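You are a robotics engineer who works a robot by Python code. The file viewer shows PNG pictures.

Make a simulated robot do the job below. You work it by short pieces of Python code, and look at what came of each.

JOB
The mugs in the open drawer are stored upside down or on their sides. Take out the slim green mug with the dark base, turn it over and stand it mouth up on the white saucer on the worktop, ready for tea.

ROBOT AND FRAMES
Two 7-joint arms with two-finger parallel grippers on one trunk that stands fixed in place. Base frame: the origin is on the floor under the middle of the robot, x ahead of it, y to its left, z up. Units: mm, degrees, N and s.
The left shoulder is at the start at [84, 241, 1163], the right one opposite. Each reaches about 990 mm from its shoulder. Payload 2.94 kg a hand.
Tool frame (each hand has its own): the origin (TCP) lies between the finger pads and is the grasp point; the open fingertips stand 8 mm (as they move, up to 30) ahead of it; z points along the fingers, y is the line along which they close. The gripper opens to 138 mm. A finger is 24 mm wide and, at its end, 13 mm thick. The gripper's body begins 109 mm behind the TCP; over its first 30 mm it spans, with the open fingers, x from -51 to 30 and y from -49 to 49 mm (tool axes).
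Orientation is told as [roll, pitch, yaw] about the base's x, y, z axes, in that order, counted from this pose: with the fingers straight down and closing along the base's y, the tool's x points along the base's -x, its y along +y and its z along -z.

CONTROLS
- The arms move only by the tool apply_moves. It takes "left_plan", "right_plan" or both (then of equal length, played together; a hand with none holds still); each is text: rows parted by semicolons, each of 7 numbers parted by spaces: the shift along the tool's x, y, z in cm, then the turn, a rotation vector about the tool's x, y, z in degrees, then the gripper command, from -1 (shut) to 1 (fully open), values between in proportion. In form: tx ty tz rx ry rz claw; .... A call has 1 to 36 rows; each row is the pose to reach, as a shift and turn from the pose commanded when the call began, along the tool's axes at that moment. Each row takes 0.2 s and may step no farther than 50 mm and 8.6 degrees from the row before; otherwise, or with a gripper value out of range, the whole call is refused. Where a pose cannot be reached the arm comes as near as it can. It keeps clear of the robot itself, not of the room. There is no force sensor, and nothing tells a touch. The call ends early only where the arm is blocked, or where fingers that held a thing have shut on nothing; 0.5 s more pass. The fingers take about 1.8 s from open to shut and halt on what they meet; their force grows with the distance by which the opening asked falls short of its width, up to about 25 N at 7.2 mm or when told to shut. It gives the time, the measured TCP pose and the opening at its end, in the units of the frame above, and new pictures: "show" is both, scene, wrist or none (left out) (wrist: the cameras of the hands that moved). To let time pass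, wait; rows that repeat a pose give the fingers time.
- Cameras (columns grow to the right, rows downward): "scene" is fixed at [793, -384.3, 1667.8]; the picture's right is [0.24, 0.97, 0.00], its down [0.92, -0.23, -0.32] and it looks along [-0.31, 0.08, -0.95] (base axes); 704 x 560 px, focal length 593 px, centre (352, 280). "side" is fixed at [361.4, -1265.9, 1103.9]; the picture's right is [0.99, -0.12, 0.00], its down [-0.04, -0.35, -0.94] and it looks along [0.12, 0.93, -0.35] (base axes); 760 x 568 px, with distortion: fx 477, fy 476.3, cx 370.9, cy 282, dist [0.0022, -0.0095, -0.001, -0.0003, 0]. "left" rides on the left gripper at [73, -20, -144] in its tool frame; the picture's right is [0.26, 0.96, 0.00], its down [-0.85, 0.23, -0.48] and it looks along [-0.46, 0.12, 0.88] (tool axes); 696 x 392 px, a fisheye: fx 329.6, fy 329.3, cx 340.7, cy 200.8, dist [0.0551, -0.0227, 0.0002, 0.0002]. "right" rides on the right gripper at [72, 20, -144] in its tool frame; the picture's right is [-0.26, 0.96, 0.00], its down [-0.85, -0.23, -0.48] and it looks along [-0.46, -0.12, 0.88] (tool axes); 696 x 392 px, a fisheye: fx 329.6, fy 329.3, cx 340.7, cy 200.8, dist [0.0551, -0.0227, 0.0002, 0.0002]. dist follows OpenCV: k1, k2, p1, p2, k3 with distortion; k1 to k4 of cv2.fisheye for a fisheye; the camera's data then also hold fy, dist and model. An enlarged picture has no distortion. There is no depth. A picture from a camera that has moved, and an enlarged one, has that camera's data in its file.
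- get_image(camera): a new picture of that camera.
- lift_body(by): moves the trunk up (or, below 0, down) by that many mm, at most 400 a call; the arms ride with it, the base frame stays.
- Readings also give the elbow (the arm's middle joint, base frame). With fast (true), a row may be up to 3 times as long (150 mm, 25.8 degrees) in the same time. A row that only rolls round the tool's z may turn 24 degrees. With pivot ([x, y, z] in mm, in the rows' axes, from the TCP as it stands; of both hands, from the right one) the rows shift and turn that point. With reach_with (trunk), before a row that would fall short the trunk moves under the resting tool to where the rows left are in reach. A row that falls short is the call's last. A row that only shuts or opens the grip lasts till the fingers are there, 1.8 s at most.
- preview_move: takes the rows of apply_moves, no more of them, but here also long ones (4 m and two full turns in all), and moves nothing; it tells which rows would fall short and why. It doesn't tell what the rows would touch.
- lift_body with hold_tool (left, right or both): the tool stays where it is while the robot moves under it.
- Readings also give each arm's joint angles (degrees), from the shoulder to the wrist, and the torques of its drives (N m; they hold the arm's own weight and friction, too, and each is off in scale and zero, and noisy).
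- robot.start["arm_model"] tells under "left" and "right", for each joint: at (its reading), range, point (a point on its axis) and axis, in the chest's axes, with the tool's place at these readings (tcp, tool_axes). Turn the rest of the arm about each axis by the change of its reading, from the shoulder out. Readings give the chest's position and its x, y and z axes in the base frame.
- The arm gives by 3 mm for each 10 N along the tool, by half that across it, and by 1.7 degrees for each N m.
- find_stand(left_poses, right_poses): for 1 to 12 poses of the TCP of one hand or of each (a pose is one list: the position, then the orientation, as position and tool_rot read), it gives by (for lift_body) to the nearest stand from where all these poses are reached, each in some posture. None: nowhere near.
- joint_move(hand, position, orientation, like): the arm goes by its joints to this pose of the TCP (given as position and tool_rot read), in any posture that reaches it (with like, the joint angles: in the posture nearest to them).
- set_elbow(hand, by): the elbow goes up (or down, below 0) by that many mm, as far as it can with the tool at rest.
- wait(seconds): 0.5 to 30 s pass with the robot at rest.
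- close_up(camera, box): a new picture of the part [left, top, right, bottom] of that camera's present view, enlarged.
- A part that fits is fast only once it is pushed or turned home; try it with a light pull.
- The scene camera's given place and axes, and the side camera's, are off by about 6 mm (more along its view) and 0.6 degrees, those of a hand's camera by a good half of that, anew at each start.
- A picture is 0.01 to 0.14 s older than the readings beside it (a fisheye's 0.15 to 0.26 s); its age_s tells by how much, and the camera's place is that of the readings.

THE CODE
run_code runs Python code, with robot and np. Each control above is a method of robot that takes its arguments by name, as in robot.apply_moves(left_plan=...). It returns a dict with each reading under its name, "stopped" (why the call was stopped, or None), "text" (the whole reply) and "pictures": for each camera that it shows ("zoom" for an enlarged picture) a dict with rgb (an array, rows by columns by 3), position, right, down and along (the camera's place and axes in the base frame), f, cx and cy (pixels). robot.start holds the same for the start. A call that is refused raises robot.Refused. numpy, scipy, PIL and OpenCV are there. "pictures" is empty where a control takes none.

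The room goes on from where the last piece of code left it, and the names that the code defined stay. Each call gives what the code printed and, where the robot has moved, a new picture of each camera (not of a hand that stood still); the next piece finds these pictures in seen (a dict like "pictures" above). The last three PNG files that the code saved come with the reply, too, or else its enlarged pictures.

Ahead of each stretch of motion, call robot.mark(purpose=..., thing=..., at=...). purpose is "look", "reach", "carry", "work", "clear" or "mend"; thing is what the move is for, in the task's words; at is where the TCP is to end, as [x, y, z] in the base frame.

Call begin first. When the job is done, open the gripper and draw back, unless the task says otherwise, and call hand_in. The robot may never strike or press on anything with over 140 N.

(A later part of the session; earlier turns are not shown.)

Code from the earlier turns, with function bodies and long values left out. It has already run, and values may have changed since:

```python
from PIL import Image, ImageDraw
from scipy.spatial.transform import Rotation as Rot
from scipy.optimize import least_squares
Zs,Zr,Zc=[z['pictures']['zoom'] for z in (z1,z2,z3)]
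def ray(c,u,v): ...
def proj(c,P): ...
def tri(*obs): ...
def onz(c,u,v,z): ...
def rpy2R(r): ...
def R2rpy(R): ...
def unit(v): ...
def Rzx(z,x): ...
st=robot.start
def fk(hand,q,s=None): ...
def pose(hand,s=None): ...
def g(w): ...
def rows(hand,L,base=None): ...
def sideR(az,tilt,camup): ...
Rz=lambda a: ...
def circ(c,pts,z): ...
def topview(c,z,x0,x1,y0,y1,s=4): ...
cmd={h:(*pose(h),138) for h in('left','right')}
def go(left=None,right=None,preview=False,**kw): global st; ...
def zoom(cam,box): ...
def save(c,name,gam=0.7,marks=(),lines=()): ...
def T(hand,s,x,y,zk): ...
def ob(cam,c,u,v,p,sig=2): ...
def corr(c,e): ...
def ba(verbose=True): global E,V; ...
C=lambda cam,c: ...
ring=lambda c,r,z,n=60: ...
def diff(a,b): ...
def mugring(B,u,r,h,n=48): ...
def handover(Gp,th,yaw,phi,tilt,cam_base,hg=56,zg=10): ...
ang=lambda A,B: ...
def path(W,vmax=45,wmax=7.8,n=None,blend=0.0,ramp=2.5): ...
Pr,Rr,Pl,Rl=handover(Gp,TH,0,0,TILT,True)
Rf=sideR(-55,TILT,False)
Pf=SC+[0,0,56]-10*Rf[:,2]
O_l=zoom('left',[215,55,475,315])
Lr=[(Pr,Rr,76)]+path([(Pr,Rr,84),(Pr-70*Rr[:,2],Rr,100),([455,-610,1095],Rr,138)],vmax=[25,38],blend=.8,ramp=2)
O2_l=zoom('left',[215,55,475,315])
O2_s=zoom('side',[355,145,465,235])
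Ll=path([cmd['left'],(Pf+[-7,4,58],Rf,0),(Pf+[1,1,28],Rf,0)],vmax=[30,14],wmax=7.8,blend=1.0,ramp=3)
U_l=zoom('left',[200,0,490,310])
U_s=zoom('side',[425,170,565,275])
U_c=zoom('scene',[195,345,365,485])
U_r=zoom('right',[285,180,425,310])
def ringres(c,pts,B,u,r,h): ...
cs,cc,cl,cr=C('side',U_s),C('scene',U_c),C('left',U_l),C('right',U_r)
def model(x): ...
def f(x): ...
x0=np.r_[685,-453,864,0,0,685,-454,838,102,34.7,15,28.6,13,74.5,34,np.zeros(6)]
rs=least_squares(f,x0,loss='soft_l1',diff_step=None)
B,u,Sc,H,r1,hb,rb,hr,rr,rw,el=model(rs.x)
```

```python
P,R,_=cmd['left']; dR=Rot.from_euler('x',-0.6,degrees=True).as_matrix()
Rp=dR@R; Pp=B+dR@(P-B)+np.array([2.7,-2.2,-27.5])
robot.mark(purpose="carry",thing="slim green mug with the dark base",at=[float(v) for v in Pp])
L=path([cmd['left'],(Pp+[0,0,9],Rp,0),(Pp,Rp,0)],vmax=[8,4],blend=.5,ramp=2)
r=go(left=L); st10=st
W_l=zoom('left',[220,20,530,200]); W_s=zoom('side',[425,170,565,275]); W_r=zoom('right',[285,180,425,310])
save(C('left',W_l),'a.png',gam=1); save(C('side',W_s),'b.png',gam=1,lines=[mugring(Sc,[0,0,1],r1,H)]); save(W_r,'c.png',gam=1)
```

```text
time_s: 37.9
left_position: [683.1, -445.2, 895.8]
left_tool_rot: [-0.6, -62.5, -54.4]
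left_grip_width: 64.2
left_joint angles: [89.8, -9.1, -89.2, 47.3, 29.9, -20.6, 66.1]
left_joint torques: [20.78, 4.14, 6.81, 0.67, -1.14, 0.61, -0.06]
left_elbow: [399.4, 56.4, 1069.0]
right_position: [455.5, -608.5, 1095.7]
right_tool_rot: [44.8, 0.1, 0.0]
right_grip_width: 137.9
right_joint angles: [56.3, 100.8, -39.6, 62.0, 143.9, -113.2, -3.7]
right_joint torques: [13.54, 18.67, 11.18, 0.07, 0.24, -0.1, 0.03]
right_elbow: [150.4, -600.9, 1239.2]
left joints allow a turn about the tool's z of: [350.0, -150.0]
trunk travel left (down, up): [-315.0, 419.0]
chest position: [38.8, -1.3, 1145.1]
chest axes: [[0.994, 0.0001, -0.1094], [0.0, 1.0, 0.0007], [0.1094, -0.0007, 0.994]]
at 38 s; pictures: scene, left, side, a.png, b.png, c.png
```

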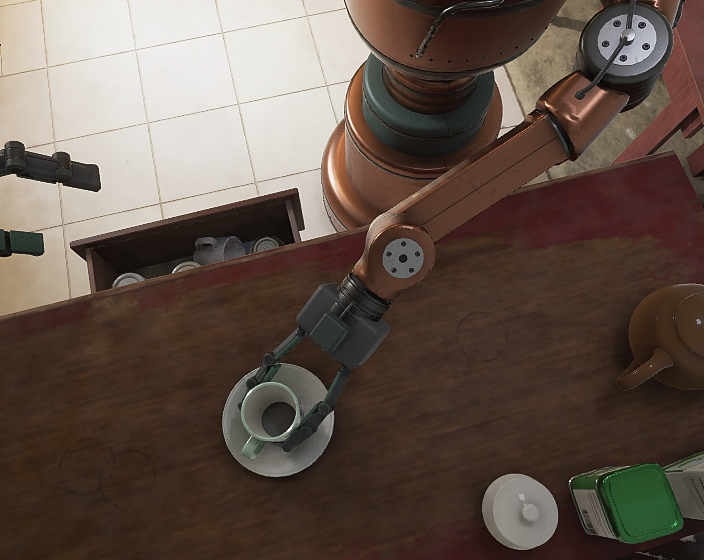

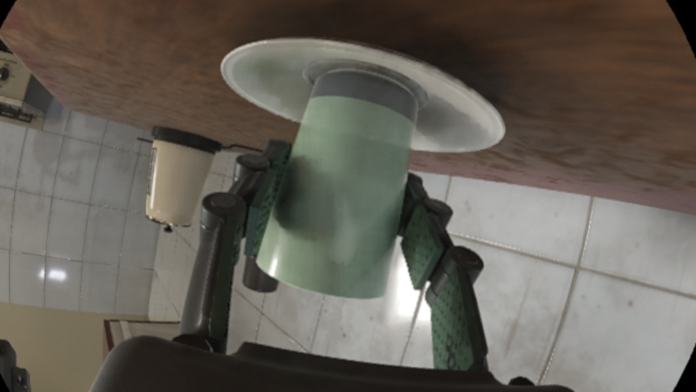

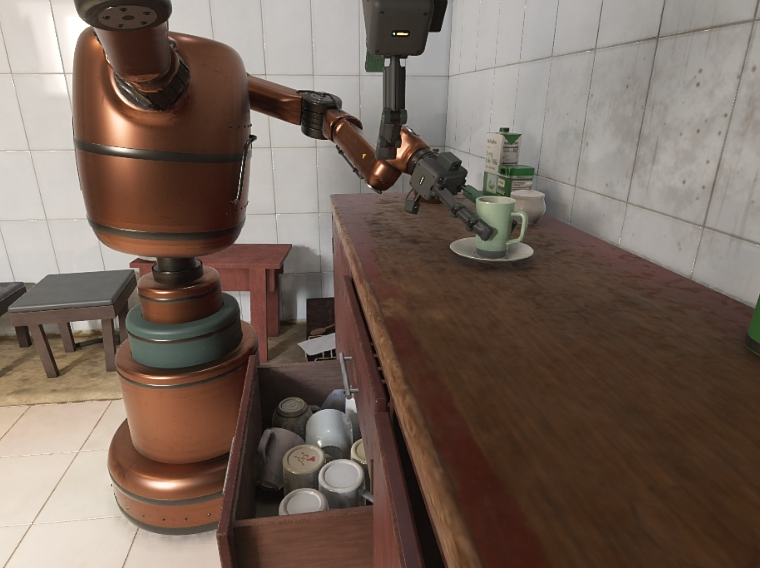

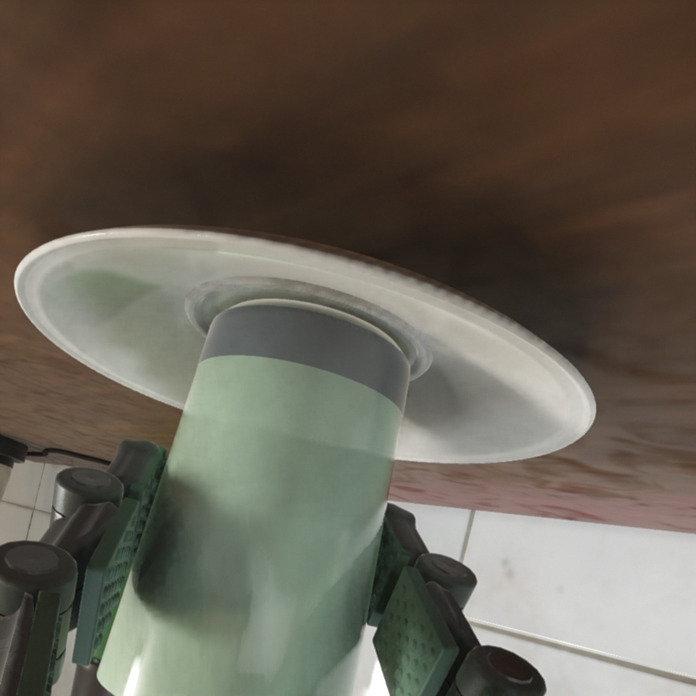

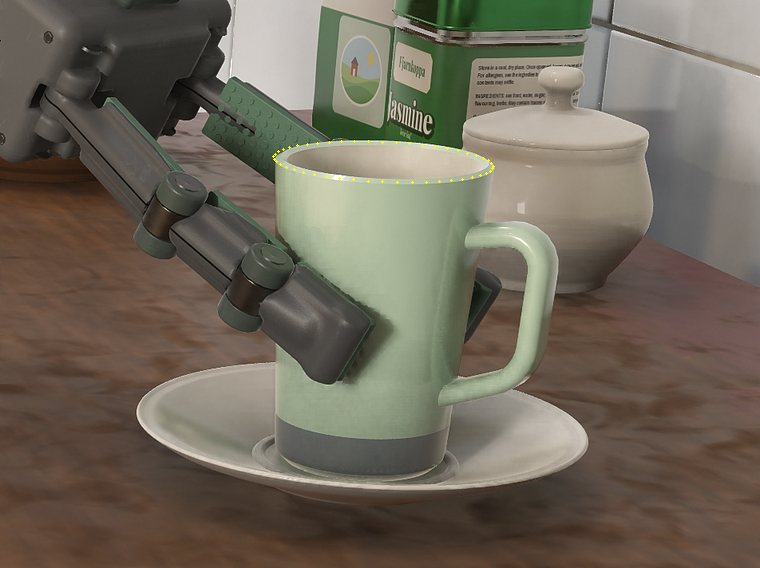

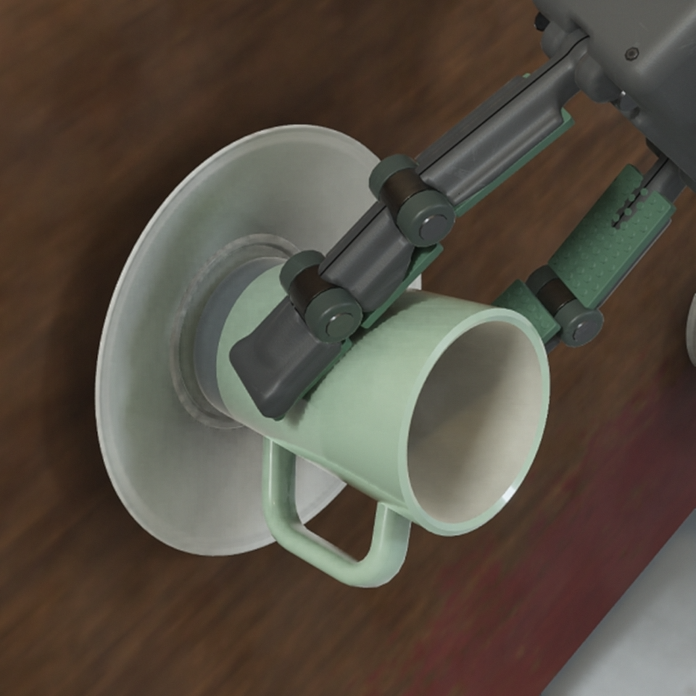

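```python
P,R,_=cmd['left']; Pe=P-150*R[:,2]+[0,0,35]
robot.mark(purpose="clear",thing="slim green mug with the dark base",at=[float(v) for v in Pe])
L=[(P,R,96),(P,R,104)]+path([(P,R,108),(P-70*R[:,2],R,125),(Pe,R,138)],vmax=[22,35],blend=.7,ramp=2)
r=go(left=L)
X_s=zoom('side',[425,170,565,275]); X_c=zoom('scene',[200,350,360,490]); X_d=zoom('side',[220,370,400,540])
save(C('side',X_s),'a.png',gam=1,lines=[mugring(Sc,[0,0,1],r1,H)]); save(C('scene',X_c),'b.png',gam=1,lines=[mugring(Sc,[0,0,1],r1,H),mugring(Sc,[0,0,1],rr,hr)])
Image.fromarray(diff(Zs,X_d)).save('c.png')
```

```text
time_s: 41.6
left_position: [605.0, -337.1, 1001.6]
left_tool_rot: [-1.2, -62.3, -53.8]
left_grip_width: 137.2
left_joint angles: [92.4, 17.1, -83.8, 95.3, 24.6, -42.6, 75.3]
left_joint torques: [19.36, 6.42, 10.05, 1.24, -1.39, 0.14, 0.01]
left_elbow: [455.1, 205.5, 1130.6]
right_position: [455.3, -608.3, 1095.8]
right_tool_rot: [44.8, 0.1, 0.0]
right_grip_width: 137.9
right_joint angles: [56.3, 100.8, -39.6, 62.0, 143.9, -113.2, -3.7]
right_joint torques: [13.81, 19.38, 11.37, 0.56, 0.27, -0.11, -0.01]
right_elbow: [150.4, -600.9, 1239.2]
left joints allow a turn about the tool's z of: [360.0, -160.0]
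trunk travel left (down, up): [-315.0, 419.0]
chest position: [38.6, -1.2, 1145.0]
chest axes: [[0.994, 0.0001, -0.1092], [0.0, 1.0, 0.0006], [0.1092, -0.0006, 0.994]]
at 42 s; pictures: scene, left, side, a.png, b.png, c.png
```

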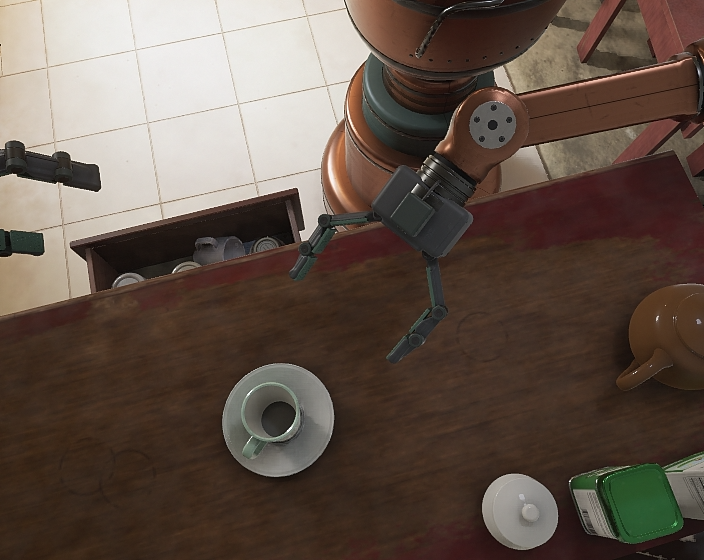

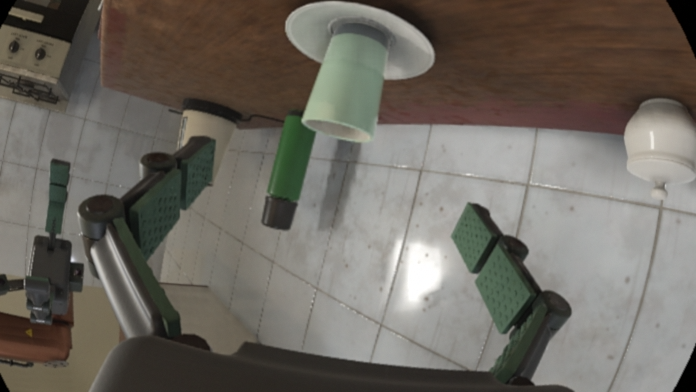

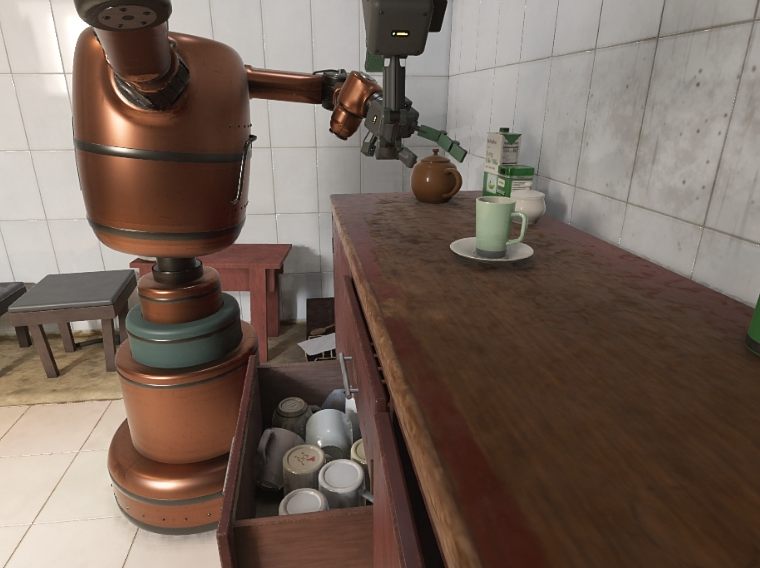

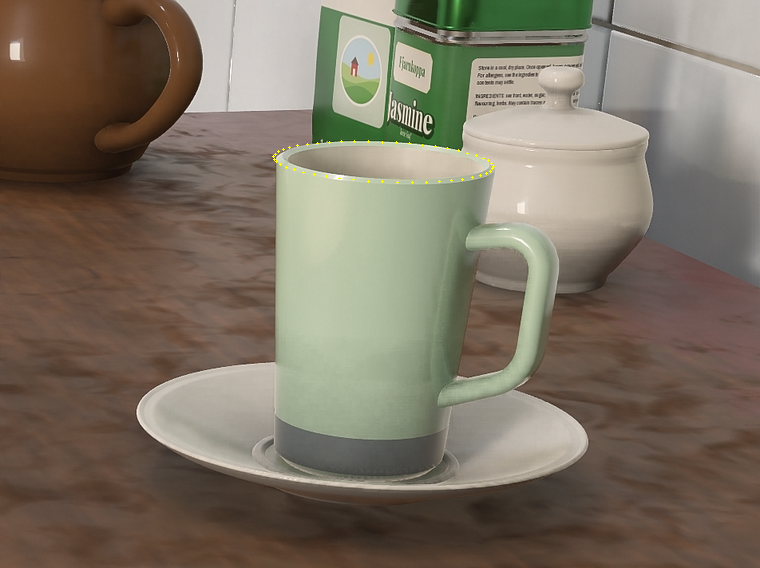

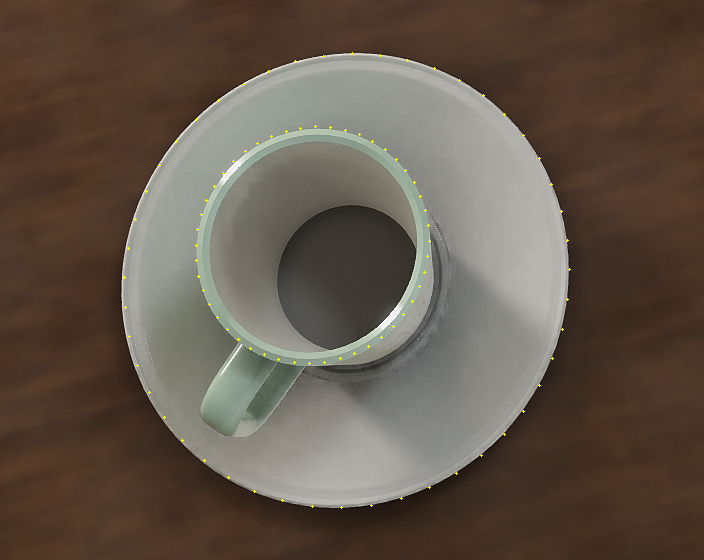

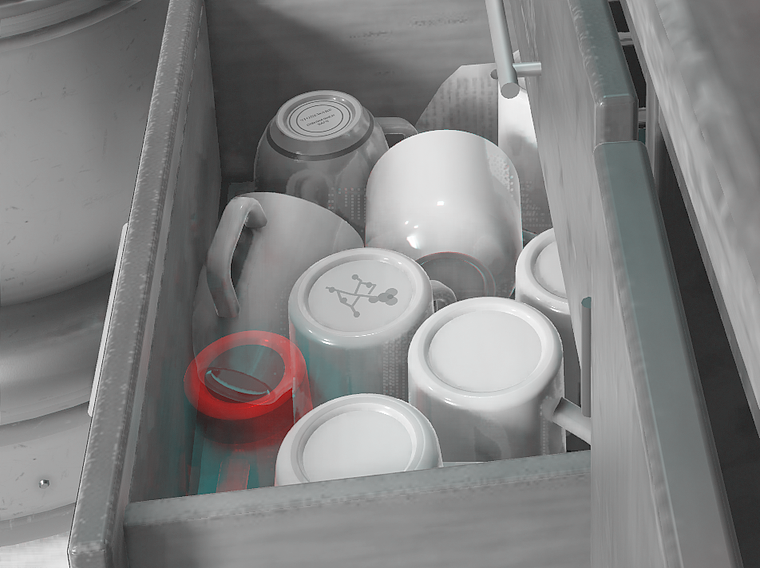

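Request:
hand_in()

```text
Handed in.
```

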